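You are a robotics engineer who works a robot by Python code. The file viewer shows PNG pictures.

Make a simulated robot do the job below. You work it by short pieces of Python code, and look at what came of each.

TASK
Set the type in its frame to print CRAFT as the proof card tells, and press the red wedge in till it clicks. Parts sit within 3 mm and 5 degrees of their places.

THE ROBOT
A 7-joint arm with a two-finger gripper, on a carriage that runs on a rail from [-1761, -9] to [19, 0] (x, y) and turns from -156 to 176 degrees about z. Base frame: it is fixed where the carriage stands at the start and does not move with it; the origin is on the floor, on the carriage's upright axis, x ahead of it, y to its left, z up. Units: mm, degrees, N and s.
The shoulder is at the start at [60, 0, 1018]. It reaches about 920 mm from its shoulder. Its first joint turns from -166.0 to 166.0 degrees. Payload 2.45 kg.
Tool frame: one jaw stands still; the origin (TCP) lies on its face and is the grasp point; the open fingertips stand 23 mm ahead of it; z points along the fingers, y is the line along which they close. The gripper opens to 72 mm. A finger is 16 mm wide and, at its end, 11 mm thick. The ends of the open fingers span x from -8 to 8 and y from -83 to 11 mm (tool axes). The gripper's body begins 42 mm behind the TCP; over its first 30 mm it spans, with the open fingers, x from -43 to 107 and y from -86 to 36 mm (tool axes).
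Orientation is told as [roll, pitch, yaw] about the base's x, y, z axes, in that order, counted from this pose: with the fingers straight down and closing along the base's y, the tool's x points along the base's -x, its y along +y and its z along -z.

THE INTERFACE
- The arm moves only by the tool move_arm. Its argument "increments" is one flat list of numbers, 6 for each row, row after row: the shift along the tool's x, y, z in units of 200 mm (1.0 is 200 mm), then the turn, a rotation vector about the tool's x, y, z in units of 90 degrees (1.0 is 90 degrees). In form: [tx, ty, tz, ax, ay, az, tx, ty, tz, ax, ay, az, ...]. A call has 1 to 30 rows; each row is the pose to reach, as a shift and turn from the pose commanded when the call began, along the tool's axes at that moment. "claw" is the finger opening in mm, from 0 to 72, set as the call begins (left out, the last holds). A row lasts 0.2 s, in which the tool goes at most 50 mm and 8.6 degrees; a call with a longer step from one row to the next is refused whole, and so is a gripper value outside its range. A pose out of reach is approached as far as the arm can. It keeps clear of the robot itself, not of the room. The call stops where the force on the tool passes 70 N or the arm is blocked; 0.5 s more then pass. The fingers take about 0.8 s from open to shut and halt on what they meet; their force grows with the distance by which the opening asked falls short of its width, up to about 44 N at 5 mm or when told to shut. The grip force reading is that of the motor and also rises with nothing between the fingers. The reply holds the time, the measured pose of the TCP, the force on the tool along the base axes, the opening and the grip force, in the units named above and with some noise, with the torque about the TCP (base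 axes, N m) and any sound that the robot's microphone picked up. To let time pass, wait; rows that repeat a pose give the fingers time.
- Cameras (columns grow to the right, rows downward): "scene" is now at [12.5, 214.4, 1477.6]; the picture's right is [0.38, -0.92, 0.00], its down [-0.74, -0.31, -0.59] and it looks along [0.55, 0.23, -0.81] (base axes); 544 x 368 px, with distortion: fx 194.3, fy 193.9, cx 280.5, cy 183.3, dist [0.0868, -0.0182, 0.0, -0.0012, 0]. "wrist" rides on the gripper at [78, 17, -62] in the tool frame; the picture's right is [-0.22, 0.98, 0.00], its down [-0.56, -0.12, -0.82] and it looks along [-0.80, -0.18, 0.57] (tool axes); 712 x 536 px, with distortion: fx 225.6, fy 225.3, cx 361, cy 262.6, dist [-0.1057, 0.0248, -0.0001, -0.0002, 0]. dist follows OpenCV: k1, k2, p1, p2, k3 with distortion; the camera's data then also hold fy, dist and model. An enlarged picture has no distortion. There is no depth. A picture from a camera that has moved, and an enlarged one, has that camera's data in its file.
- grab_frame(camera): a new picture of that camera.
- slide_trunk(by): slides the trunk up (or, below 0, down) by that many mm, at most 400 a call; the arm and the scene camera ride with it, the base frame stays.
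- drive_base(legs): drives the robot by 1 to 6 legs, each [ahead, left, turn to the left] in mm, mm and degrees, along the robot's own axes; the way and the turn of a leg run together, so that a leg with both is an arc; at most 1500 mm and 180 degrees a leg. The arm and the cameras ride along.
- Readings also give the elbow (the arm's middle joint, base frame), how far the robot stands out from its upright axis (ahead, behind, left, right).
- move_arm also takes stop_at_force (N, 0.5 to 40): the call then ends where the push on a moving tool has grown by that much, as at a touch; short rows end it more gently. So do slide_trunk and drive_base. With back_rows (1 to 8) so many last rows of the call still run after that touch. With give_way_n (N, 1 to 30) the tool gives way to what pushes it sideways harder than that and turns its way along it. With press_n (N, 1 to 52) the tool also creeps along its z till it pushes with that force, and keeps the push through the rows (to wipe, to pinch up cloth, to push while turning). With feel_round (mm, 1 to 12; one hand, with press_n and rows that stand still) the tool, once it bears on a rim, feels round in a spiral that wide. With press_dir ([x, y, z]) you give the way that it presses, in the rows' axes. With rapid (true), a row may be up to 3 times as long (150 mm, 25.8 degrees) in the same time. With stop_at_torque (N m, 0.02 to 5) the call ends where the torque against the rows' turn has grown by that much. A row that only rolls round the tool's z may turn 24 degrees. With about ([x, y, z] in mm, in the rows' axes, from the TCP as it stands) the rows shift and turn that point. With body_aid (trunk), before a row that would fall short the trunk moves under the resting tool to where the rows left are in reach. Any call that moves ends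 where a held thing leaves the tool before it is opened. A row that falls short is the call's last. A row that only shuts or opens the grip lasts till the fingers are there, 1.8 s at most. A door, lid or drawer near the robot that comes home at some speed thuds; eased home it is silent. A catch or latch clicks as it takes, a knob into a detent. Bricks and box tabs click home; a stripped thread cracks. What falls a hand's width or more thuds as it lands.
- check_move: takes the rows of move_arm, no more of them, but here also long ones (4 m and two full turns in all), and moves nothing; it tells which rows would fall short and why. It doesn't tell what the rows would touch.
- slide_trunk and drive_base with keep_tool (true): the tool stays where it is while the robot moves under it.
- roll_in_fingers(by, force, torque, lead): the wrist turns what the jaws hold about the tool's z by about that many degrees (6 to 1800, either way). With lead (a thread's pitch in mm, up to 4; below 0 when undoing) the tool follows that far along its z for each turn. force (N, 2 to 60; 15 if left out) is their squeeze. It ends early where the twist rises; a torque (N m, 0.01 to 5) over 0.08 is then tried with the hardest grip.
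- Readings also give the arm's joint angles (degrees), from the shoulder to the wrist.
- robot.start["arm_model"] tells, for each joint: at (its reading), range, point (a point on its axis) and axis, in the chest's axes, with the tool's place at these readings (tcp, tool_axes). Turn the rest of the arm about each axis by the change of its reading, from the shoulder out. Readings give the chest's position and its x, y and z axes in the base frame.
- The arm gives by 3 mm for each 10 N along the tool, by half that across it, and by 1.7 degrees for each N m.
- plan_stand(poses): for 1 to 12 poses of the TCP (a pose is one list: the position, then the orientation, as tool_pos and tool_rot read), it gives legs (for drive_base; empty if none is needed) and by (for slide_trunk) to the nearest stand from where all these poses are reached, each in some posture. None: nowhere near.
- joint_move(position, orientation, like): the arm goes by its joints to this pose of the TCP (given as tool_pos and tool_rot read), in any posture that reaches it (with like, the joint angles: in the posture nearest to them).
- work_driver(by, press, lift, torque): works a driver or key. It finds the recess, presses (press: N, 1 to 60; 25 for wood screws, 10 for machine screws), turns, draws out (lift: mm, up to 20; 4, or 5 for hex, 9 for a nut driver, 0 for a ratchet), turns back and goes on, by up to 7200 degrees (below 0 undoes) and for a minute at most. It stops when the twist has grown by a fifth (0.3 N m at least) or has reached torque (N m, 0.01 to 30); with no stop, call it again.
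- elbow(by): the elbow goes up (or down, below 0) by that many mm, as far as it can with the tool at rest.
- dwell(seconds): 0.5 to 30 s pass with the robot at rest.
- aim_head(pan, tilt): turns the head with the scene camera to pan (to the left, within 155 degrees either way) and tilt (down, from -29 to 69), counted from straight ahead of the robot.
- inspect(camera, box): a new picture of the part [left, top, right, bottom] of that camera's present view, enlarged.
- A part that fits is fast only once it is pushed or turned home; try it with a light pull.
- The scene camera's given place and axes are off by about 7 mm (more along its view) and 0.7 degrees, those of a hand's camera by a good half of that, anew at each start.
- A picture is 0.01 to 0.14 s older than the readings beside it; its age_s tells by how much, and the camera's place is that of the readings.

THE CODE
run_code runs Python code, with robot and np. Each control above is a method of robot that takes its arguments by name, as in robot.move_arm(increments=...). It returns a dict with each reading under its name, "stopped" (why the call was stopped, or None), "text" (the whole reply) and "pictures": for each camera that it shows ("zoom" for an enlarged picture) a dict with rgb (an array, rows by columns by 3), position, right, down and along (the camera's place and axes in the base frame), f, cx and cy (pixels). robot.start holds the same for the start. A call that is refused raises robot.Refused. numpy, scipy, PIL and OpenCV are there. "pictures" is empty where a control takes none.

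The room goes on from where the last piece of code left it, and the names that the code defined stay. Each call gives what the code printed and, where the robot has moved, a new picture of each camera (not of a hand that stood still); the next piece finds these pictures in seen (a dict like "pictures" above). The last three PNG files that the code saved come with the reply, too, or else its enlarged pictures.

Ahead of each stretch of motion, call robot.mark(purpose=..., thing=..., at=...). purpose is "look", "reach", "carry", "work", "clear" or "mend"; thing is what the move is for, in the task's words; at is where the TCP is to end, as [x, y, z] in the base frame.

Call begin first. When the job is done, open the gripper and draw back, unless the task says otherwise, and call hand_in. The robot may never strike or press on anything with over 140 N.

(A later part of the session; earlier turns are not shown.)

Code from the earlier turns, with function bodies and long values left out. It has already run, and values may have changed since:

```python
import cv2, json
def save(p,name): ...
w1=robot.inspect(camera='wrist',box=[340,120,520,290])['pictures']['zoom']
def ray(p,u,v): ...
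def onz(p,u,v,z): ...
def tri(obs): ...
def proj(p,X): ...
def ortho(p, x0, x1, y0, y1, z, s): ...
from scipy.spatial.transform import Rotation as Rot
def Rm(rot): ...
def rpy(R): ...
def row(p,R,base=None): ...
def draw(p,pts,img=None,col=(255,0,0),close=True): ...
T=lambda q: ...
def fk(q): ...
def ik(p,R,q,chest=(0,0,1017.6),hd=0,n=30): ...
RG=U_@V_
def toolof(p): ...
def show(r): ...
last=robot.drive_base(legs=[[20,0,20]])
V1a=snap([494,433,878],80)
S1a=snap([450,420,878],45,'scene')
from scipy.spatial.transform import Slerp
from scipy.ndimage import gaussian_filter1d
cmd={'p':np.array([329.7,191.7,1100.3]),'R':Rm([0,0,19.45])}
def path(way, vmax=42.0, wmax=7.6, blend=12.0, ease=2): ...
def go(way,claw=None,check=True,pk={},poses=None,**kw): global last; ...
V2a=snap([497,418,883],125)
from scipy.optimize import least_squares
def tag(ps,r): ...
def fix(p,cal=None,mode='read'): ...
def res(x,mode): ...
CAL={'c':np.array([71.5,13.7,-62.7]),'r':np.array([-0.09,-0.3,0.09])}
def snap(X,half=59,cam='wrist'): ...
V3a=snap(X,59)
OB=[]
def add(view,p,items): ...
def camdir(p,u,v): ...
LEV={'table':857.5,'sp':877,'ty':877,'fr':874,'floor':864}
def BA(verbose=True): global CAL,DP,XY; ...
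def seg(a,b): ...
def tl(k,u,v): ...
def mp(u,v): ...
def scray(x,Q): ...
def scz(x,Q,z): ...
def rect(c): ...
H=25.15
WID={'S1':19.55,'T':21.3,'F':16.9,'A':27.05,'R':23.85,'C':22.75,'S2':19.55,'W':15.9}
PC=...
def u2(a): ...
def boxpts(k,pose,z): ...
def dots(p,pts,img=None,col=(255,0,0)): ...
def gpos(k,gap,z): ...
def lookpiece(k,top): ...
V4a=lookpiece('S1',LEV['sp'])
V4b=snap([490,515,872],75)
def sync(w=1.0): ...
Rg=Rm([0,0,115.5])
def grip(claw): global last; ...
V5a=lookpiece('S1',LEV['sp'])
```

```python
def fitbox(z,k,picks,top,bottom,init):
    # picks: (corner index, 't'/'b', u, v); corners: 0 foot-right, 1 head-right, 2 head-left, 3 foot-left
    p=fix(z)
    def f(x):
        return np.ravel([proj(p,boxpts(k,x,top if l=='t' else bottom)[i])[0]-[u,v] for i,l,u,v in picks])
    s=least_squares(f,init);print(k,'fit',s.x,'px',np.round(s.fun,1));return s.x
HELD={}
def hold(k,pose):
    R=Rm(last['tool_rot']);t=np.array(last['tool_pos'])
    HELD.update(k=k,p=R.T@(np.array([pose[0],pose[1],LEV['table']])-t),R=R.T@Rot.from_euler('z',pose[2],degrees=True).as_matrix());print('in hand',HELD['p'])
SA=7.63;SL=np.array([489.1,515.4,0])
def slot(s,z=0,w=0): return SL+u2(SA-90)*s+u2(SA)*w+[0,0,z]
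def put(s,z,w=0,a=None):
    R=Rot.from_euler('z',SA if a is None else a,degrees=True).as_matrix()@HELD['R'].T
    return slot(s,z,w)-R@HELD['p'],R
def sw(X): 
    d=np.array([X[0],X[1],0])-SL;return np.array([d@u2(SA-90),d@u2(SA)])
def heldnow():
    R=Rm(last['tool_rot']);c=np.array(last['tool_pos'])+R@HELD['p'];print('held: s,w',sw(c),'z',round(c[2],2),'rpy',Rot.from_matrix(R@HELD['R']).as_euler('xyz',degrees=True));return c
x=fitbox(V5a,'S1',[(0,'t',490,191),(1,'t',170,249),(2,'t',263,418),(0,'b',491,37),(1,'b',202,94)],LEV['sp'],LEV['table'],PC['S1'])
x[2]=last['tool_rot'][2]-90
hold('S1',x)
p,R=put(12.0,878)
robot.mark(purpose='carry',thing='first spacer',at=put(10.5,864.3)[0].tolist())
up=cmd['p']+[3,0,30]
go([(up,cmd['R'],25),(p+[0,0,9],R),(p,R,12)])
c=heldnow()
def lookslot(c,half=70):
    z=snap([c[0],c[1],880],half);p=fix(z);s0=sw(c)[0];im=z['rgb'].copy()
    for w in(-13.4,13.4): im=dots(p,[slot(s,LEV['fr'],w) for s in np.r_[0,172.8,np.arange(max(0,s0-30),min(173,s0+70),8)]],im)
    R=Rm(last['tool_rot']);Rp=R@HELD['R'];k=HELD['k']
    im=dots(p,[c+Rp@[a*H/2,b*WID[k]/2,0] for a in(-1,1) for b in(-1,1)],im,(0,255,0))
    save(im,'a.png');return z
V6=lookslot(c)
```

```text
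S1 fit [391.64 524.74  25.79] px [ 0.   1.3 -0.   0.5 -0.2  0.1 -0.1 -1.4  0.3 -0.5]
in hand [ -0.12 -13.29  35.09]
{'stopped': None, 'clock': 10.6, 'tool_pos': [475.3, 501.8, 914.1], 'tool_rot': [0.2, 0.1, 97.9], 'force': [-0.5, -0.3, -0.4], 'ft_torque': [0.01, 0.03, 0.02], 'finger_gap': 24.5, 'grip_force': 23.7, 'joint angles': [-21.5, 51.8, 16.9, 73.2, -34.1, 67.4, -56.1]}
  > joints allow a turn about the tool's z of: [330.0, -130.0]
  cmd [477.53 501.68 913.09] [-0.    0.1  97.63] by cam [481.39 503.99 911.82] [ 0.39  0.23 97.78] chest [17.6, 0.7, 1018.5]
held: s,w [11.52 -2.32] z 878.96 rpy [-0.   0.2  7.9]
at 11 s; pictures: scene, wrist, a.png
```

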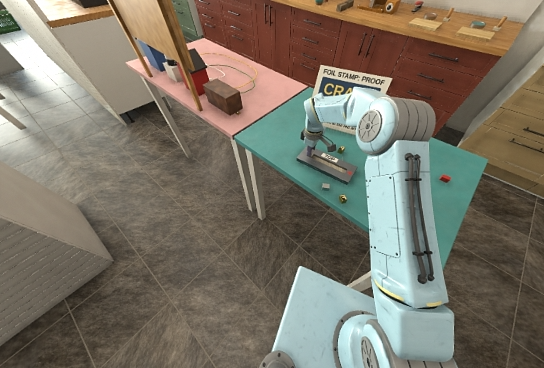

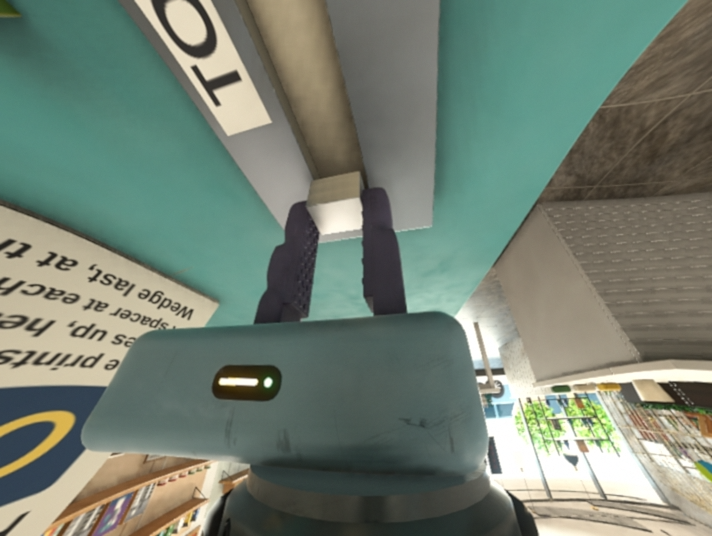

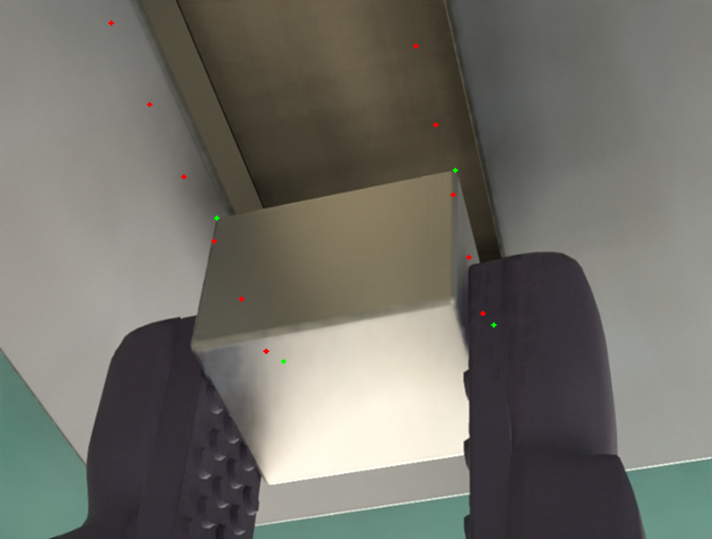

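```python
last=robot.dwell(seconds=0.5);show(last)
g=robot.grab_frame(camera='wrist')['pictures']['wrist'];print(toolof(g)[0],g['age_s'])
c=heldnow();V6=lookslot(c)
```

```text
{'stopped': None, 'clock': 11.1, 'tool_pos': [475.0, 501.8, 914.4], 'tool_rot': [0.2, 0.0, 97.9], 'force': [-0.1, -0.2, 0.9], 'ft_torque': [0.02, 0.01, 0.02], 'finger_gap': 24.5, 'grip_force': 23.9, 'joint angles': [-21.5, 51.8, 16.9, 73.2, -34.1, 67.4, -56.1]}
  > mean force: [-0.23, 0.23, -0.49]
[481.04 504.13 912.16] 0.05
held: s,w [11.42 -2.61] z 879.26 rpy [0.1 0.2 7.9]
at 11 s; pictures: scene, wrist, a.png
```

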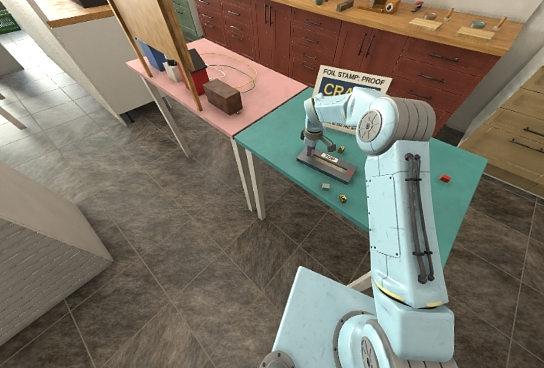

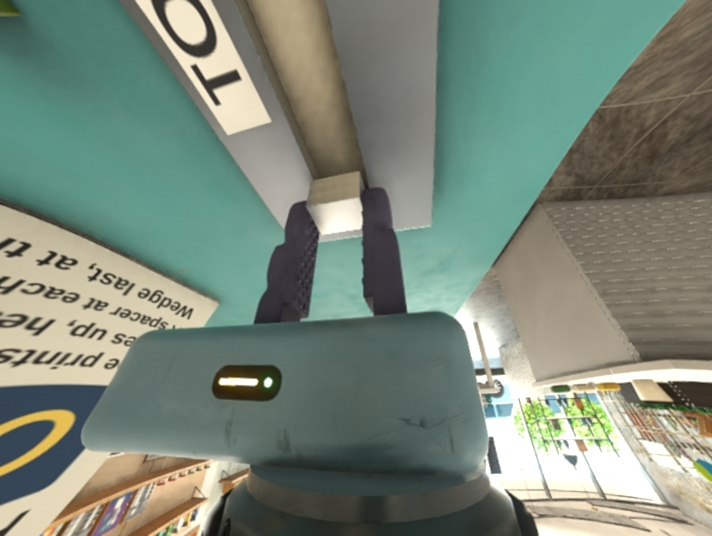

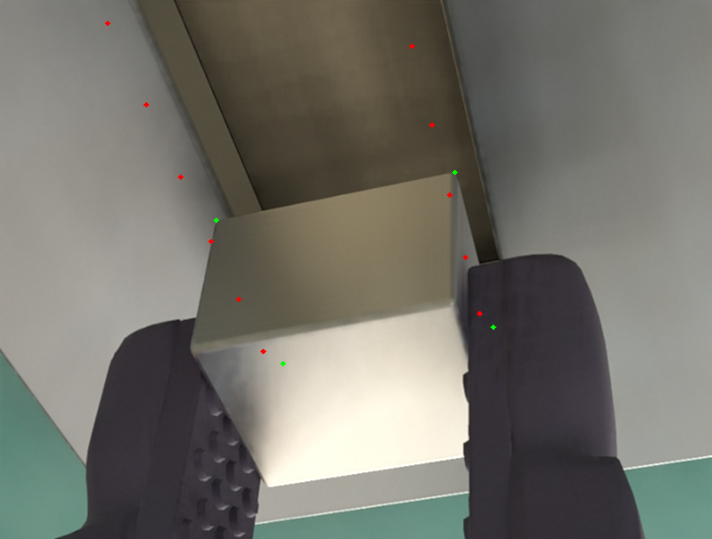

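```python
def zoom(box):
    z=dict(robot.inspect(camera='wrist',box=box)['pictures']['zoom']);tag([z],last);return z
V6b=zoom([210,70,450,251]);p=fix(V6b)
save(dots(p,[np.r_[XY[k],LEV['fr']] for k in('lab_nl','lab_fl','fr_nl','fr_fl')]),'a.png')
s6=snap([450,420,878],45,'scene');save(np.vstack([s6['rgb'],S1a['rgb']]),'b.png')
print(s6['position'],s6['along'],s6['cx'],s6['cy'],S1a['position'],S1a['cx'],S1a['cy'])
for z in(w1,V1a,V2a,V3a,V4a,V5a,V6b):
    q=fix(z);d=z['position']-q['position'];Rg_=np.stack([z['right'],z['down'],z['along']],1);Rq=np.stack([q['right'],q['down'],q['along']],1);rv=Rot.from_matrix(Rg_@Rq.T).as_rotvec(degrees=True)
    print('base',d,rv,'tool',z['tR'].T@d,z['tR'].T@rv)
```

```text
[ -43.1  206.9 1477.6] [ 0.44  0.4  -0.81] 17.0 267.8 [ -43.   207.  1477.6] 17.7 267.8
base [-5.77  6.9   0.43] [-0.03  0.43  0.02] tool [ 5.79  6.89 -0.41] [ 0.03  0.43 -0.02]
base [-6.82  2.25 -1.52] [-0.12  0.56 -0.18] tool [5.68 4.4  1.52] [-0.07  0.57  0.18]
base [-5.4  -3.38  0.6 ] [-0.63  0.27 -0.06] tool [ 4.89  4.09 -0.61] [-0.06  0.68  0.06]
base [-1.67 -4.94 -1.07] [-0.61 -0.13 -0.22] tool [3.95 3.41 1.08] [-0.11  0.61  0.22]
base [-1.39 -6.21  0.18] [-0.27 -0.15 -0.17] tool [ 5.02  3.91 -0.15] [0.02 0.31 0.17]
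base [-0.45 -5.88  0.36] [-0.45 -0.07 -0.2 ] tool [ 5.1   2.97 -0.35] [-0.13  0.44  0.2 ]
base [ 0.08 -4.08 -1.47] [-0.65  0.05 -0.04] tool [4.06 0.48 1.47] [-0.13  0.64  0.04]
at 11 s; pictures: a.png, b.png
```

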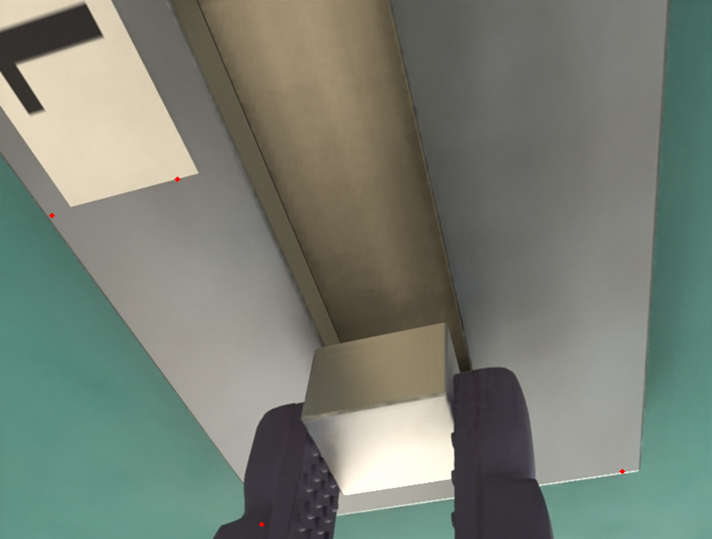

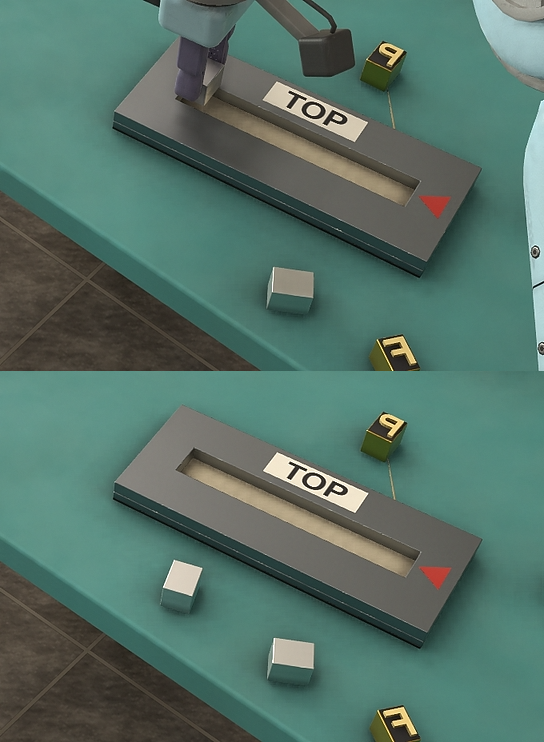

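```python
add(6,V6b,[('lab_nl','fr',199,174),('lab_fl','fr',71,207),('fr_nl','fr',640,471)])
pics={id(o[1]):o[1] for o in OB}
for z in list(pics.values())+[V5a,V6]:
    z.setdefault('rp',z['tp'].copy());z.setdefault('rR',z['tR'].copy())
dT=np.array([5.0,3.9,0.3]);dR=Rot.from_rotvec([-0.06,0.53,0.12],degrees=True).as_matrix()
CAL0={k:v.copy() for k,v in CAL.items()}
def camtool(p):
    Rc=np.stack([p['right'],p['down'],p['along']],1);U,_,V=np.linalg.svd(Rc);Rc=U@V
    R=Rc@(dR@Rot.from_rotvec(CAL0['r'],degrees=True).as_matrix()@RG).T
    return np.array(p['position'])-R@(CAL0['c']+dT),R
print('read');BA()
for z in pics.values(): z['tp'],z['tR']=camtool(z)
print('cam');BA()
for k in('sl_fl','sl_nl','sl_fr','sl_nr'):print(k,XY[k])
```

```text
read
{'c': array([ 72.1 ,  13.56, -62.6 ]), 'r': array([-0.02, -0.44, -0.17])} {'table': 858.71, 'sp': 877.96, 'ty': 879.04, 'fr': 876.55, 'floor': 866.38} rms 0.3991890544744901
{0: array([ 1.06,  0.62, -0.07, -0.01,  0.01,  0.05]), 1: array([ 0.17,  0.06, -0.02,  0.03, -0.02, -0.1 ]), 2: array([-0.48, -0.13,  0.27, -0.02, -0.02,  0.04]), 3: array([-0.46,  0.29, -0.1 ,  0.01,  0.03,  0.04]), 4: array([-0.06, -0.19, -0.24, -0.01,  0.03, -0.02]), 6: array([ 1.16, -0.06,  0.15, -0.01, -0.03,  0.01])}
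[]
cam
{'c': array([ 72.17,  13.64, -62.01]), 'r': array([ 0.06, -0.67, -0.07])} {'table': 858.02, 'sp': 877.25, 'ty': 878.44, 'fr': 875.49, 'floor': 865.25} rms 0.3608096891040923
{0: array([-0.15, -0.96, -0.34, -0.05,  0.06, -0.23]), 1: array([ 0.14,  0.17,  0.43,  0.11, -0.05, -0.04]), 2: array([-0.16, -0.1 , -0.19, -0.03, -0.01,  0.06]), 3: array([-0.09,  0.23,  0.2 ,  0.03, -0.02,  0.03]), 4: array([-0.09, -0.2 , -0.34, -0.02,  0.04, -0.02]), 6: array([ 0.21, -0.01,  0.18, -0.  , -0.01,  0.01])}
[(0, 'Aa', 'ty', 2.6)]
sl_fl [502.03 517.37]
sl_nl [474.64 513.81]
sl_fr [524.53 345.92]
sl_nr [498.28 341.89]
at 11 s; pictures: none, as the robot has not moved
```

```python
def tag(ps,r):
    for p in ps:
        p['rp']=np.array(r['tool_pos'],float);p['rR']=Rm(r['tool_rot']);p['tp'],p['tR']=camtool(p)
for z in(V5a,V6): z['tp'],z['tR']=camtool(z)
def now():
    return camtool(robot.grab_frame(camera='wrist')['pictures']['wrist'])
def setframe():
    global SL,SA
    l=(XY['sl_fl']+XY['sl_nl'])/2;r=(XY['sl_fr']+XY['sl_nr'])/2;d=r-l
    SA=float(np.degrees(np.arctan2(d[1],d[0]))+90);SL=np.r_[l+d/np.linalg.norm(d)*.35,0];print('frame',SL,SA,np.linalg.norm(d))
setframe()
for k in XY:
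    if k[:2] in('fr','sl','la','ar'): print(k,sw(XY[k]),end='; ')
print()
p=fix(V6)
for nm,lev,q in(('far floor','floor',((175,0),(261,210))),('near floor','floor',((441,0),(481,262))),('far top','fr',((131,0),(229,216))),('near top','fr',((445,0),(500,259)))):
    print(nm,[sw(onz(p,u,v,LEV[lev])) for u,v in q])
p=fix(V6b);print([sw(onz(p,u,v,LEV['fr'])) for u,v in((199,174),(71,207),(640,471),(667,0),(0,152),(243,480),(338,515))])
x=fitbox(V5a,'S1',[(0,'t',490,191),(1,'t',170,249),(2,'t',263,418),(0,'b',491,37),(1,'b',202,94)],LEV['sp'],LEV['table'],PC['S1'])
def hold(k,pose,z):
    t,R=z['tp'],z['tR']
    HELD.update(k=k,p=R.T@(np.array([pose[0],pose[1],LEV['table']])-t),R=R.T@Rot.from_euler('z',pose[2],degrees=True).as_matrix());print('in hand',HELD['p'],'yaw',pose[2]+90-rpy(R)[2])
def heldnow():
    t,R=now();c=t+R@HELD['p'];print('held: s,w',sw(c),'z',round(c[2],2),'rpy',Rot.from_matrix(R@HELD['R']).as_euler('xyz',degrees=True));return c
hold('S1',x,V5a);c=heldnow();print(now()[0],rpy(now()[1]),cmd['p'])
```

```text
frame [488.38 515.24   0.  ] 7.6545781439482425 173.2283915492583
arrow [176.33   0.44]; fr_fl [-29.77  47.3 ]; fr_fr [202.25  47.11]; fr_nl [-29.34 -47.58]; fr_nr [202.65 -47.45]; lab_fl [50.64 42.69]; lab_fr [121.02  43.46]; lab_nl [50.76 20.44]; lab_nr [121.67  20.55]; sl_fl [-0.29 13.81]; sl_fr [172.63  13.27]; sl_nl [ -0.41 -13.81]; sl_nr [173.12 -13.27]; 
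far floor [array([36.26, 13.17]), array([12.43, 13.31])]
near floor [array([ 30.81, -12.15]), array([  0.06, -10.05])]
far top [array([41.41, 13.43]), array([19.01, 13.3 ])]
near top [array([ 35.58, -13.67]), array([  7.71, -13.52])]
[array([50.73, 20.1 ]), array([50.71, 42.15]), array([-29.14, -47.68]), array([ 56.15, -46.95]), array([59.43, 46.83]), array([-11.9 ,  46.12]), array([-29.3 ,  28.46])]
S1 fit [392.46 525.01  25.82] px [ 0.3  1.2  0.   0.5  0.1 -0.7 -0.1 -1.1 -0.4 -0.1]
in hand [  0.01 -13.23  34.91] yaw 0.10029460886809716
held: s,w [10.68  1.24] z 878.08 rpy [-0.1   0.2   8.08]
[478.08 503.09 913.05] [ 0.28  0.11 97.98] [477.53 501.68 913.09]
at 11 s; pictures: none, as the robot has not moved
```

```python
def sync():
    t,R=now();cmd['p']=t;cmd['R']=R
def line(a,b,step):
    n=max(1,int(np.ceil(np.linalg.norm(b[0]-a[0])/step)));sl=Slerp([0,1],Rot.from_matrix([a[1],b[1]]))
    return [(a[0]+(b[0]-a[0])*i/n,sl(i/n).as_matrix()) for i in range(1,n+1)]
sync()
a=put(10.9,LEV['fr']+1.3,-0.1)
go(None,poses=[a]);c=heldnow()
if abs(sw(c)[1]+0.1)<0.5 and sw(c)[0]>10.2:
    b=put(10.6,LEV['floor']+0.1,-0.1)
    go(None,poses=line(a,b,2.5),stop_at_force=5);c=heldnow()
def lookslot(c,half=70):
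    z=snap([c[0],c[1],880],half);p=fix(z);s0=sw(c)[0];im=z['rgb'].copy()
    for w in(-13.4,13.4): im=dots(p,[slot(s,LEV['fr'],w) for s in np.r_[0,172.6,np.arange(max(0,s0-30),min(173,s0+70),8)]],im)
    Rp=z['tR']@HELD['R'];k=HELD['k']
    im=dots(p,[c+Rp@[a*H/2,b*WID[k]/2,0] for a in(-1,1) for b in(-1,1)],im,(0,255,0))
    save(im,'a.png');return z
V7=lookslot(c)
```

```text
{'stopped': None, 'clock': 11.7, 'tool_pos': [475.5, 500.5, 912.1], 'tool_rot': [-0.2, -0.3, 97.4], 'force': [-0.5, -0.9, 0.5], 'ft_torque': [0.0, -0.04, 0.02], 'finger_gap': 24.5, 'grip_force': 23.8, 'joint angles': [-21.5, 51.3, 16.8, 74.4, -33.7, 65.9, -54.8]}
  > joints allow a turn about the tool's z of: [330.0, -130.0]
  cmd [476.66 502.71 911.72] [ 0.07  0.01 97.55] by cam [477.68 501.66 911.89] [-0.14 -0.13 97.24] chest [17.4, 0.6, 1018.6]
held: s,w [12.58 -2.13] z 877.9 rpy [ 0.23 -0.31  7.48]
at 12 s; pictures: scene, wrist, a.png
```

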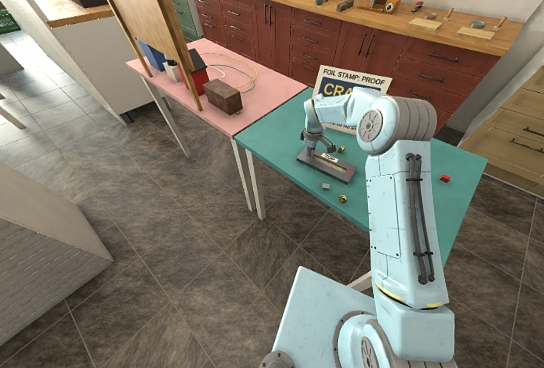

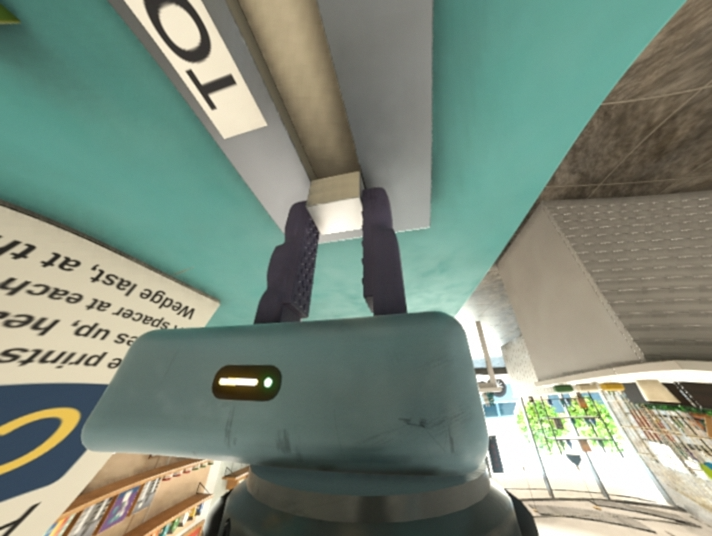

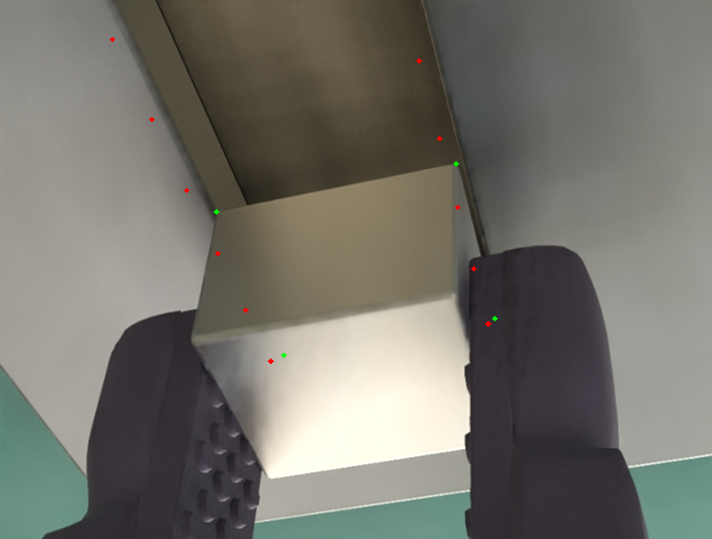

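```python
from scipy.ndimage import map_coordinates
CAL={'c':np.array([71.9,13.6,-62.3]),'r':np.array([0.0,-0.5,0.0])}
LEV.update(table=857.5,sp=876.9,ty=878.0,fr=875.0,floor=864.8);SL=np.array([488.7,515.3,0]);SA=7.64
FM=dict(s0=-29.5,s1=202.4,w=47.3,l0=50.7,l1=121.6,lw0=20.45,lw1=42.8,sw=13.35,L=172.8)
PLACED={}
def hullmask(p,m,pts):
    pts=np.array(pts);d=(pts-p['position'])@p['along']
    if (d<5).any(): pts=pts[d>=5]
    if len(pts)<3: return
    cv2.fillConvexPoly(m,cv2.convexHull(np.clip(np.round(proj(p,pts)),-2e4,2e4).astype(np.int32)),1)
def bx(xs,ys,zs): return np.array([[x,y,z] for x in xs for y in ys for z in zs],float)
def occl(p,held=True,skip=None):
    m=np.zeros(p['rgb'].shape[:2],np.uint8);t,R=p['tp'],p['tR'];g=p.get('gap',25)
    B=[bx((-9,9),(-1,14),(-42,23.5)),bx((-9,9),(-g-15,-g+1),(-42,23.5)),bx((-43,25),(-86,36),(-42,-60))]
    for b in B: hullmask(p,m,b@R.T+t)
    if held and HELD: hullmask(p,m,(bx((-13,13),(-WID[HELD['k']]/2-.5,WID[HELD['k']]/2+.5),(0,23))@HELD['R'].T+HELD['p'])@R.T+t)
    for k,s in PLACED.items():
        if k!=skip: hullmask(p,m,[slot(a,c,b) for a,b,c in bx((s-WID[k]/2-1,s+WID[k]/2+1),(-13.3,13.3),(LEV['floor'],LEV['floor']+23))])
    return cv2.dilate(m,np.ones((13,13)))
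def feat(p,kind):
    a=p['rgb'].astype(float)
    return {'green':lambda:300*(a[...,1]-a[...,0])/(a.sum(2)/1.5+30),'bright':lambda:a.mean(2),'red':lambda:a[...,0]-a[...,1]}[kind]()
def findedge(p,m,A,B,side,kind,rad,step=2.,F=None):
    # side: 3D direction toward which the feature rises; None: dark ridge
    F=feat(p,kind) if F is None else F
    A,B=np.array(A),np.array(B);n=max(3,int(np.linalg.norm(B-A)/step));X=A+np.outer((np.arange(n)+.5)/n,B-A);out=[]
    Hh,Ww=F.shape;e=(B-A)/np.linalg.norm(B-A)
    for Q in X:
        dep=(Q-p['position'])@p['along']
        if dep<25: continue
        uv=proj(p,Q)[0];tv=proj(p,Q+e*.2)[0]-uv;tv/=np.linalg.norm(tv);nv=np.array([-tv[1],tv[0]])
        if side is not None and (proj(p,Q+np.array(side)*.2)[0]-uv)@nv<0: nv=-nv
        r=max(3,rad*p['f']/dep);s=np.arange(-r-3,r+3.01,.5);P=uv+np.outer(s,nv)
        if P.min()<3 or P[:,0].max()>Ww-4 or P[:,1].max()>Hh-4: continue
        if m[P[:,1].astype(int),P[:,0].astype(int)].any(): continue
        pr=np.mean([map_coordinates(F,(P+j*tv).T[::-1],order=1) for j in(-2,0,2)],0)
        g=gaussian_filter1d(pr,2.4,order=1 if side is not None else 2,mode='nearest')[6:-6];i=int(np.argmax(g))
        if i in(0,len(g)-1) or g[i]<(1.0 if side is not None else .3): continue
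        o=s[6+i]+.25*(g[i-1]-g[i+1])/(g[i-1]-2*g[i]+g[i+1]);out.append((Q,uv+o*nv,nv,dep/p['f']))
    return out
def framelines():
    z=LEV['fr'];f=FM;es,ew=u2(SA-90),u2(SA)
    return [('near',slot(f['s0'],z,-f['w']),slot(f['s1'],z,-f['w']),-ew,'green'),('far',slot(f['s0'],z,f['w']),slot(f['s1'],z,f['w']),ew,'green'),
     ('left',slot(f['s0'],z,-f['w']),slot(f['s0'],z,f['w']),-es,'green'),('right',slot(f['s1'],z,-f['w']),slot(f['s1'],z,f['w']),es,'green'),
     ('ln',slot(f['l0'],z,f['lw0']),slot(f['l1'],z,f['lw0']),ew,'bright'),('lf',slot(f['l0'],z,f['lw1']),slot(f['l1'],z,f['lw1']),-ew,'bright'),
     ('ll',slot(f['l0'],z,f['lw0']),slot(f['l0'],z,f['lw1']),es,'bright'),('lr',slot(f['l1'],z,f['lw0']),slot(f['l1'],z,f['lw1']),-es,'bright')]
def locate(pics,t0,R0_,sr=0.25,verbose=True):
    x=np.zeros(6)
    def pose(x): return t0+x[:3],Rot.from_rotvec(x[3:],degrees=True).as_matrix()@R0_
    for rad in(3.5,1.6,.8):
        E=[]
        for z in pics:
            z['tp'],z['tR']=pose(x);p=fix(z);m=occl(p);Fs={k:feat(p,k) for k in('green','bright')}
            for nm,A,B,side,kind in framelines():
                e=findedge(p,m,A,B,side,kind,rad,F=Fs[kind],step=1 if nm in('ll','lr') else 2)
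                if e: E.append((z,nm)+tuple(np.array([q[i] for q in e]) for i in range(4)))
        def parts(x):
            t,R=pose(x);return [((proj(fix({**z,'tp':t,'tR':R}),Q)-uv)*nv).sum(1)*k for z,nm,Q,uv,nv,k in E]
        s=least_squares(lambda x:np.r_[np.concatenate(parts(x))/.5,x[:3]/3,x[3:]/sr],x,loss='soft_l1',f_scale=.6);x=s.x
    for z in pics: z['tp'],z['tR']=pose(x)
    if verbose:
        d={}
        for e,r in zip(E,parts(x)): d.setdefault(e[1],[]).extend(r)
        print('located',pose(x)[0],rpy(pose(x)[1]),'shift',x[:3],{k:(len(v),round(float(np.median(v)),2),round(float(np.std(v)),2)) for k,v in d.items()})
    return pose(x)
def zoom(box):
    z=dict(robot.inspect(camera='wrist',box=box)['pictures']['zoom']);tag([z],last);z['gap']=last['finger_gap'];return z
def guess():
    t,R=now();return (t+np.array(last['tool_pos']))/2,Rot.from_matrix([R,Rm(last['tool_rot'])]).mean().as_matrix()
def where():
    global POSE,ZC
    ZC=zoom([270,125,400,223]);pics=[zoom([90,0,320,173]),zoom([270,0,500,173]),zoom([190,130,460,333])]
    POSE=locate(pics,*guess());ZC['tp'],ZC['tR']=POSE
    p=fix(ZC);im=ZC['rgb'].copy()
    for w in(-FM['sw'],FM['sw']): im=dots(p,[slot(s,LEV['fr'],w) for s in np.linspace(0,FM['L'],25)],im)
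    c=None
    if HELD:
        t,R=POSE;c=t+R@HELD['p'];Rp=R@HELD['R'];print('held: s,w',sw(c),'z',round(c[2],2),'rpy',Rot.from_matrix(Rp).as_euler('xyz',degrees=True))
        im=dots(p,[c+Rp@[a*H/2,b*WID[HELD['k']]/2,0] for a in(-1,1) for b in(-1,1)],im,(0,255,0))
    save(im,'a.png');return c
V5a['tp'],V5a['tR']=(V5a['rp']+camtool(V5a)[0])/2,V5a['rR']
x=fitbox(V5a,'S1',[(0,'t',490,191),(1,'t',170,249),(2,'t',263,418),(0,'b',491,37),(1,'b',202,94)],LEV['sp'],LEV['table'],PC['S1']);hold('S1',x,V5a)
V6b['gap']=24.5;locate([V6b],*camtool(V6b))
c=where()
```

```text
S1 fit [392.09 524.92  25.83] px [-0.1  1.2  0.   0.4 -0.1 -0.2 -0.1 -1.2  0.3 -0.4]
in hand [ -0.1  -13.3   35.07] yaw 0.03286969739662027
located [478.6  503.34 912.74] [ 0.3   0.14 97.94] shift [ 0.52  0.25 -0.32] {'near': (42, 0.0, 0.04), 'far': (28, -0.02, 0.05), 'left': (9, -0.01, 0.01), 'ln': (9, 0.02, 0.01), 'lf': (6, -0.16, 0.01), 'll': (22, -0.0, 0.01)}
located [476.78 502.68 911.53] [-0.15 -0.2  97.41] shift [ 1.68  2.1  -0.9 ] {'far': (58, -0.07, 0.05), 'ln': (20, 0.04, 0.02), 'lf': (23, -0.15, 0.03), 'll': (40, -0.0, 0.01), 'near': (63, 0.0, 0.04), 'left': (9, -0.02, 0.03)}
held: s,w [10.76 -0.11] z 876.49 rpy [ 0.3  -0.15  7.44]
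at 12 s; pictures: a.png
```

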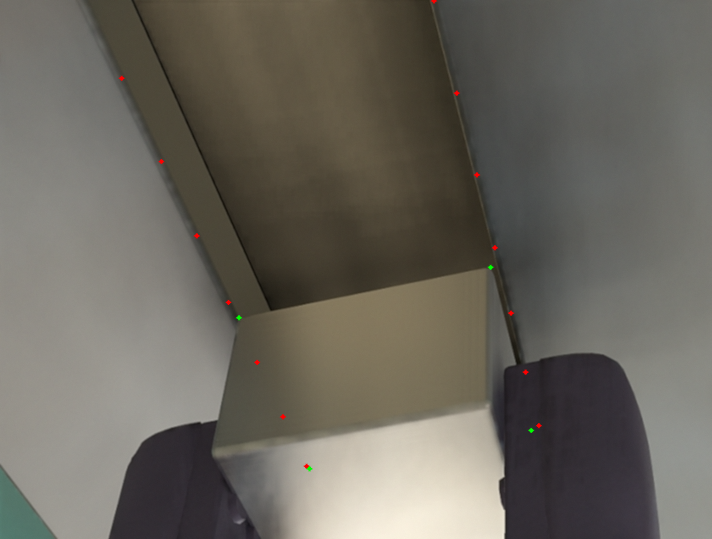

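```python
FM['lw1']=42.55
def sync(): cmd['p'],cmd['R']=POSE[0].copy(),POSE[1].copy()
sync()
b=put(10.7,LEV['floor']+0.1,0)
go(None,poses=line((cmd['p'],cmd['R']),b,2.5),stop_at_force=5);c=where()
```

```text
{'stopped': None, 'clock': 13.0, 'tool_pos': [475.6, 500.9, 902.3], 'tool_rot': [-0.2, 0.4, 97.4], 'force': [1.5, 0.0, 4.8], 'ft_torque': [0.04, 0.01, -0.01], 'finger_gap': 24.5, 'grip_force': 24.1, 'joint angles': [-21.9, 52.5, 16.5, 74.1, -34.0, 65.5, -54.4]}
  > joints allow a turn about the tool's z of: [330.0, -130.0]
  cmd [476.95 502.9  899.97] [ 0.    0.1  97.61] by cam [478.4  502.09 900.94] [ 0.05  0.38 97.27] chest [17.3, 0.5, 1018.7]
located [476.96 502.52 900.07] [-0.01  0.4  97.34] shift [ 1.45  1.53 -1.99] {'far': (56, -0.01, 0.04), 'ln': (21, 0.08, 0.02), 'lf': (26, 0.01, 0.02), 'll': (44, -0.01, 0.01), 'near': (62, 0.01, 0.03), 'left': (20, -0.04, 0.03)}
held: s,w [11.32 -0.03] z 865.0 rpy [-0.3  -0.01  7.37]
at 13 s; pictures: scene, wrist, a.png
```

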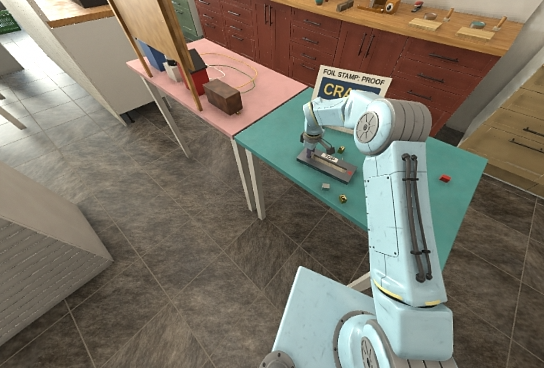

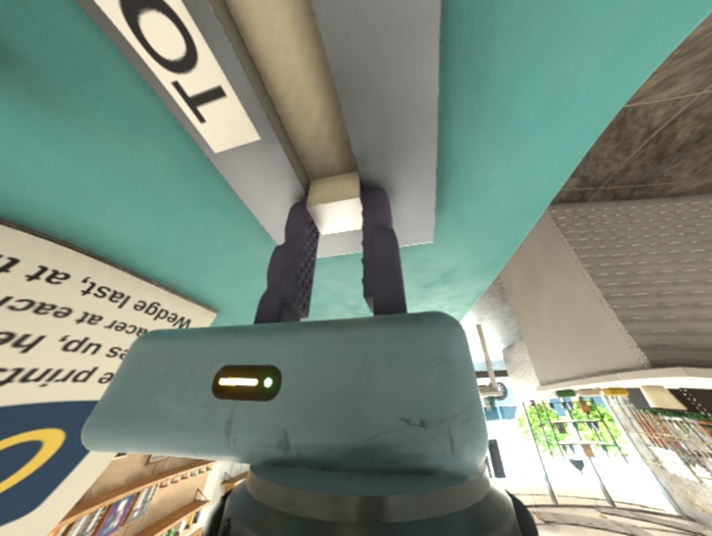

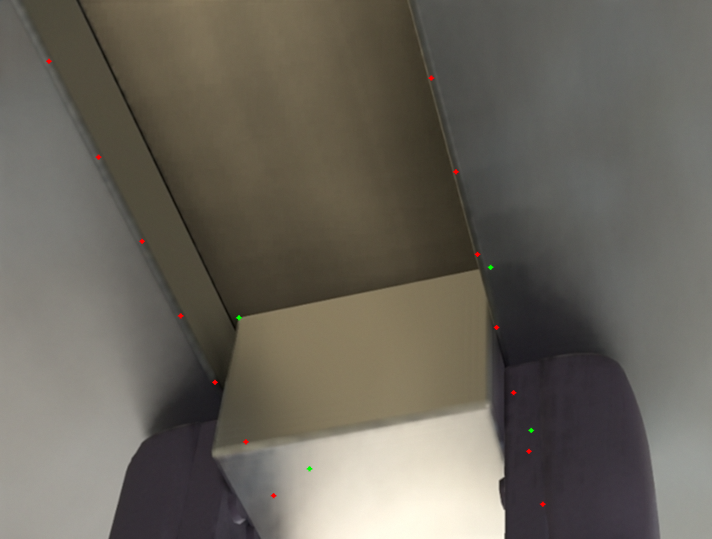

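```python
def gpose(k,gap,tiph,lean=0,off=0):
    x,y,a=PC[k];R=Rm([0,-lean,a+90])
    tip=np.array([x,y,LEV['table']+tiph])-u2(a)*(H/2+gap)+u2(a-90)*off
    return tip-23*R[:,2],R
for lean in(12,14,16,18,20,22):
    p,R=gpose('T',1.3,11.4+8*np.sin(np.radians(lean)),lean)
    print(lean,p,robot.check_move(increments=row(p,R))['text'][:90],ik(p,R,last['joint angles'],(18.5,0.4,1018.5),19.45))
```

```text
12 [789.25 276.7  893.06] every row is in reach (array([  3.47,  76.08,  11.31,  22.54, -28.52,  85.88, -63.52]), np.float64(3.2436879026003363e-13))
14 [788.82 276.04 893.15] every row is in reach (array([  4.81,  73.13,  12.99,  29.64, -26.19,  78.94, -61.12]), np.float64(5.600230819947578e-13))
16 [788.4  275.39 893.21] every row is in reach (array([  6.01,  71.18,  14.44,  34.56, -24.29,  73.6 , -59.62]), np.float64(2.278173318171838e-13))
18 [787.99 274.74 893.25] every row is in reach (array([  7.18,  69.68,  15.83,  38.55, -22.58,  68.95, -58.55]), np.float64(2.4490543551698474e-13))
20 [787.58 274.1  893.25] every row is in reach (array([  8.35,  68.47,  17.21,  41.98, -21.01,  64.72, -57.77]), np.float64(1.2141759591084923e-13))
22 [787.17 273.47 893.22] every row is in reach (array([  9.54,  67.48,  18.62,  45.01, -19.53,  60.78, -57.22]), np.float64(2.4158453015843406e-13))
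at 13 s; pictures: scene, wrist
```

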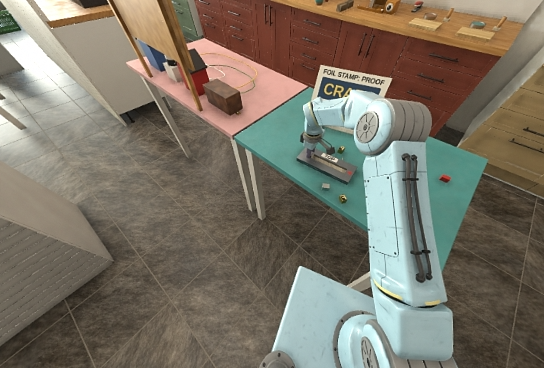

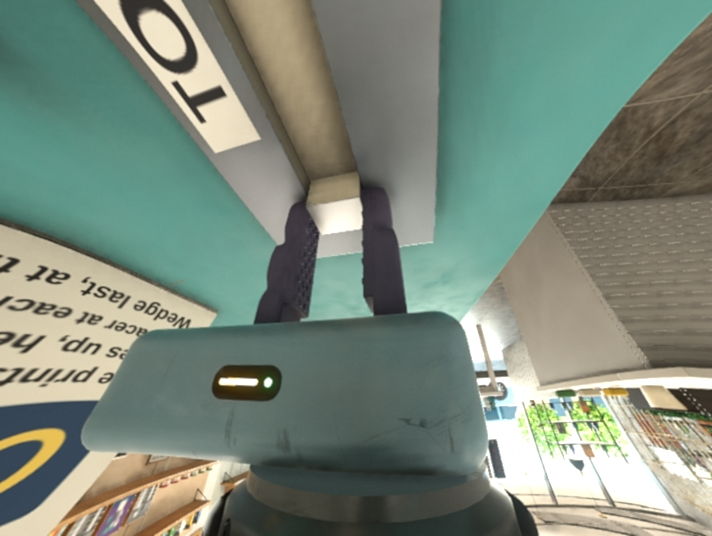

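```python
def release(thing,claw=38):
    sync();k=HELD['k'];PLACED[k]=float(sw(POSE[0]+POSE[1]@HELD['p'])[0])
    robot.mark(purpose='clear',thing=thing,at=(cmd['p']+[0,0,28]).tolist())
    grip(claw);HELD.clear()
    y=cmd['R'][:,1]
    return [(cmd['p']+1.5*y+[0,0,1.5],cmd['R'],4),(cmd['p']+2.5*y+[0,0,28],cmd['R'],25)]
way=release('first spacer')
p,R=gpose('T',5,34,14)
robot.mark(purpose='reach',thing='type T',at=gpose('T',1.3,13.4,14)[0].tolist())
go(way+[([640,335,940],Rm([0,-8,73])),(p+[-8,0,10],R),(p,R,15)])
def lookpiece(k,top,half=59):
    z=snap([PC[k][0],PC[k][1],872],half);z['tp'],z['tR']=guess();z['gap']=last['finger_gap']
    print('guess',z['tp'],rpy(z['tR']),'minus cmd',z['tp']-cmd['p'])
    z['tp']=cmd['p'].copy()
    p=fix(z);pts=boxpts(k,PC[k],top)+boxpts(k,PC[k],LEV['table'])[:2]
    save(dots(p,pts),'a.png');print(np.round(proj(p,pts)).tolist());return z
VT=lookpiece('T',LEV['ty'])
```

```text
{'stopped': None, 'clock': 14.0, 'tool_pos': [474.8, 501.5, 901.1], 'tool_rot': [0.1, 0.5, 97.4], 'force': [-1.3, -0.7, 0.6], 'ft_torque': [0.0, 0.03, 0.0], 'finger_gap': 38.4, 'grip_force': 0.0, 'joint angles': [-21.9, 52.6, 16.4, 73.8, -34.0, 65.9, -54.6]}
  > mean force: [-0.6, -0.14, 0.02]
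  > joints allow a turn about the tool's z of: [330.0, -130.0]
{'stopped': None, 'clock': 17.0, 'tool_pos': [784.7, 276.3, 915.2], 'tool_rot': [0.0, -13.9, 57.4], 'force': [0.3, -0.2, 0.3], 'ft_torque': [0.01, 0.01, 0.03], 'finger_gap': 38.4, 'grip_force': 0.1, 'joint angles': [4.3, 71.8, 11.4, 28.4, -25.7, 82.2, -62.5]}
  > joints allow a turn about the tool's z of: [250.0, -110.0]
  cmd [785.71 278.04 913.82] [  0.  -14.   57.2] by cam [788.24 277.27 913.2 ] [  0.12 -13.71  57.15] chest [17.5, 0.6, 1018.6]
guess [784.95 277.28 914.55] [ -0.01 -13.86  57.35] minus cmd [-0.76 -0.77  0.73]
[[471.0, 220.0], [187.0, 277.0], [284.0, 423.0], [527.0, 380.0], [464.0, 37.0], [197.0, 98.0]]
at 17 s; pictures: scene, wrist, a.png
```

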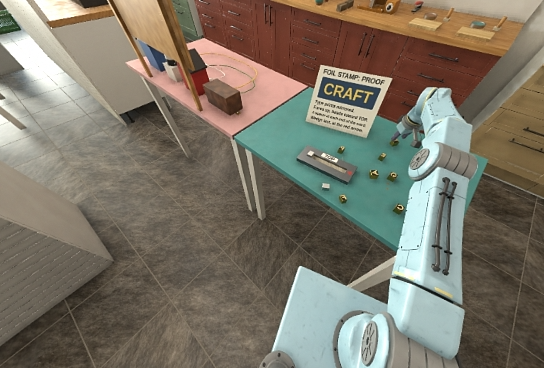

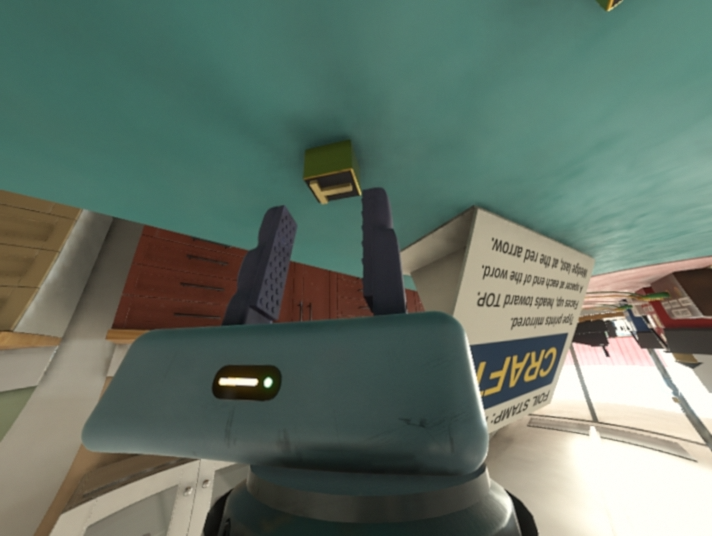

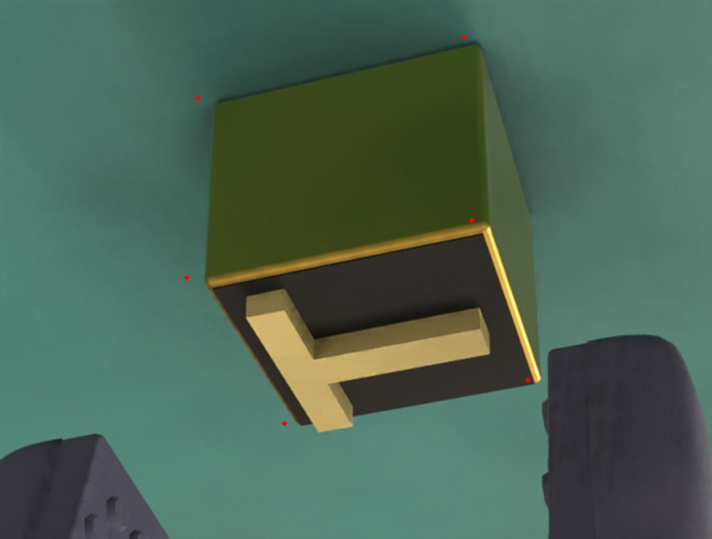

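```python
def fit4(z,k,picks,top,sz=0.8):
    p=fix(z)
    def f(x):
        return np.r_[np.ravel([proj(p,boxpts(k,x,(top if l=='t' else LEV['table'])+x[3])[i])[0]-[u,v] for i,l,u,v in picks])/1.5,x[3]/sz]
    s=least_squares(f,list(PC[k])+[0]);print(k,'fit',s.x,'px',np.round(s.fun*1.5,1));return s.x
pk=[(0,'t',489,224),(1,'t',205,282),(2,'t',299,426),(3,'t',542,382),(0,'b',481,43),(1,'b',215,102)]
fit4(VT,'T',pk,LEV['ty'],10);x=fit4(VT,'T',pk,LEV['ty'])
```

```text
T fit [802.93 274.67 -32.84  -0.06] px [ 0.3  0.4  0.3 -0.7  0.3 -0.4 -0.   0.7 -0.5 -0.6 -0.4  0.6 -0. ]
T fit [802.92 274.67 -32.84  -0.05] px [ 0.3  0.4  0.3 -0.7  0.3 -0.4 -0.   0.7 -0.5 -0.6 -0.4  0.6 -0.1]
at 17 s; pictures: none, as the robot has not moved
```

```python
PC['T']=list(x[:3])
p,R=gpose('T',1.5,13.6,14)
go([(p,R,12)]);grip(22)
VT2=lookpiece('T',LEV['ty'])
```

```text
{'stopped': None, 'clock': 17.9, 'tool_pos': [787.0, 277.5, 894.5], 'tool_rot': [0.0, -13.9, 57.4], 'force': [-0.4, -0.6, 0.5], 'ft_torque': [0.01, -0.02, 0.01], 'finger_gap': 38.4, 'grip_force': 0.1, 'joint angles': [4.4, 73.3, 11.7, 28.8, -25.2, 79.8, -61.9]}
  > joints allow a turn about the tool's z of: [250.0, -110.0]
  cmd [788.08 277.62 893.42] [  0.   -14.    57.16] by cam [789.22 277.03 892.55] [  0.19 -13.76  57.22] chest [17.5, 0.7, 1018.5]
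{'stopped': None, 'clock': 18.9, 'tool_pos': [786.0, 276.7, 894.3], 'tool_rot': [0.0, -13.9, 57.4], 'force': [-0.8, 0.4, 0.3], 'ft_torque': [-0.05, -0.01, -0.01], 'finger_gap': 24.8, 'grip_force': 24.4, 'joint angles': [4.5, 73.2, 11.7, 28.9, -25.1, 79.7, -61.9]}
  > mean force: [0.22, 0.04, 0.44]
  > joints allow a turn about the tool's z of: [250.0, -110.0]
guess [786.22 277.12 894.35] [ -0.01 -13.92  57.4 ] minus cmd [-1.86 -0.51  0.94]
[[495.0, 239.0], [175.0, 294.0], [277.0, 421.0], [547.0, 380.0], [483.0, 22.0], [185.0, 82.0]]
at 19 s; pictures: scene, wrist, a.png
```

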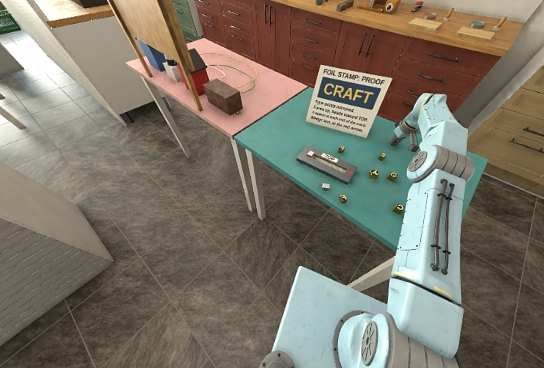

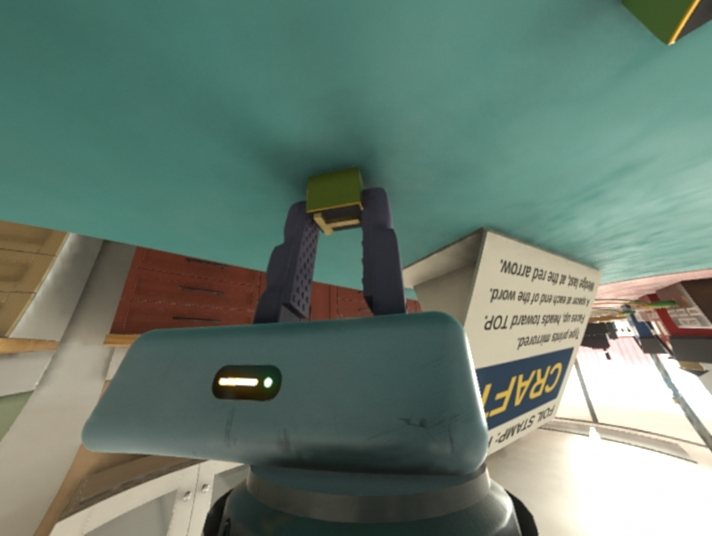

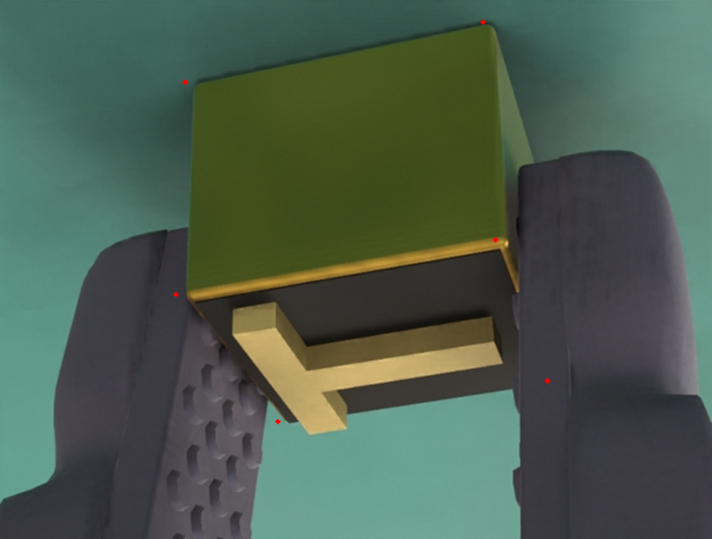

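```python
def hold(k,x,z):
    t,R=z['tp'],z['tR']
    HELD.update(k=k,p=R.T@(np.array([x[0],x[1],LEV['table']+x[3]])-t),R=R.T@Rot.from_euler('z',rpy(R)[2]-90,degrees=True).as_matrix());print('in hand',HELD['p'],'yaw',x[2]+90-rpy(R)[2])
x=fit4(VT2,'T',[(0,'t',507,241),(1,'t',187,296),(2,'t',286,423),(0,'b',494,24),(1,'b',194,84)],LEV['ty']);hold('T',x,VT2)
robot.mark(purpose='carry',thing='type T',at=put(32.1,864.8)[0].tolist())
p,R=put(35.5,878)
go([(cmd['p']+[-12,0,42],cmd['R'],28),([630,350,940],Rm([0,-14,78])),(put(42,897,4)[0],R),(p,R,14)])
c=where()
```

```text
T fit [802.35 275.27 -32.93   0.22] px [-0.2  0.7 -0.6  0.1  0.3 -0.1 -0.5 -0.2  1.2 -0.7  0.4]
in hand [  3.05 -13.28  36.02] yaw -0.3333109351372556
{'stopped': None, 'clock': 21.8, 'tool_pos': [479.8, 471.3, 914.2], 'tool_rot': [0.0, -14.3, 97.9], 'force': [-0.5, 0.1, -0.5], 'ft_torque': [-0.03, 0.02, -0.03], 'finger_gap': 24.8, 'grip_force': 24.6, 'joint angles': [-10.4, 47.0, 24.0, 87.4, -21.6, 46.0, -57.3]}
  > joints allow a turn about the tool's z of: [340.0, -140.0]
  cmd [481.01 472.69 913.7 ] [ -0.01 -13.92  97.64] by cam [483.89 472.24 913.47] [  0.04 -14.12  97.59] chest [17.5, 0.8, 1018.6]
located [481.64 471.94 912.12] [  0.03 -14.31  97.65] shift [ 1.26  0.79 -2.06] {'far': (56, 0.01, 0.02), 'ln': (53, 0.03, 0.1), 'lf': (43, 0.0, 0.02), 'near': (76, -0.0, 0.03), 'left': (9, 0.05, 0.02), 'll': (21, 0.01, 0.03)}
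held: s,w [36.07  0.5 ] z 876.46 rpy [0.4  0.04 7.66]
at 22 s; pictures: scene, wrist, a.png
```

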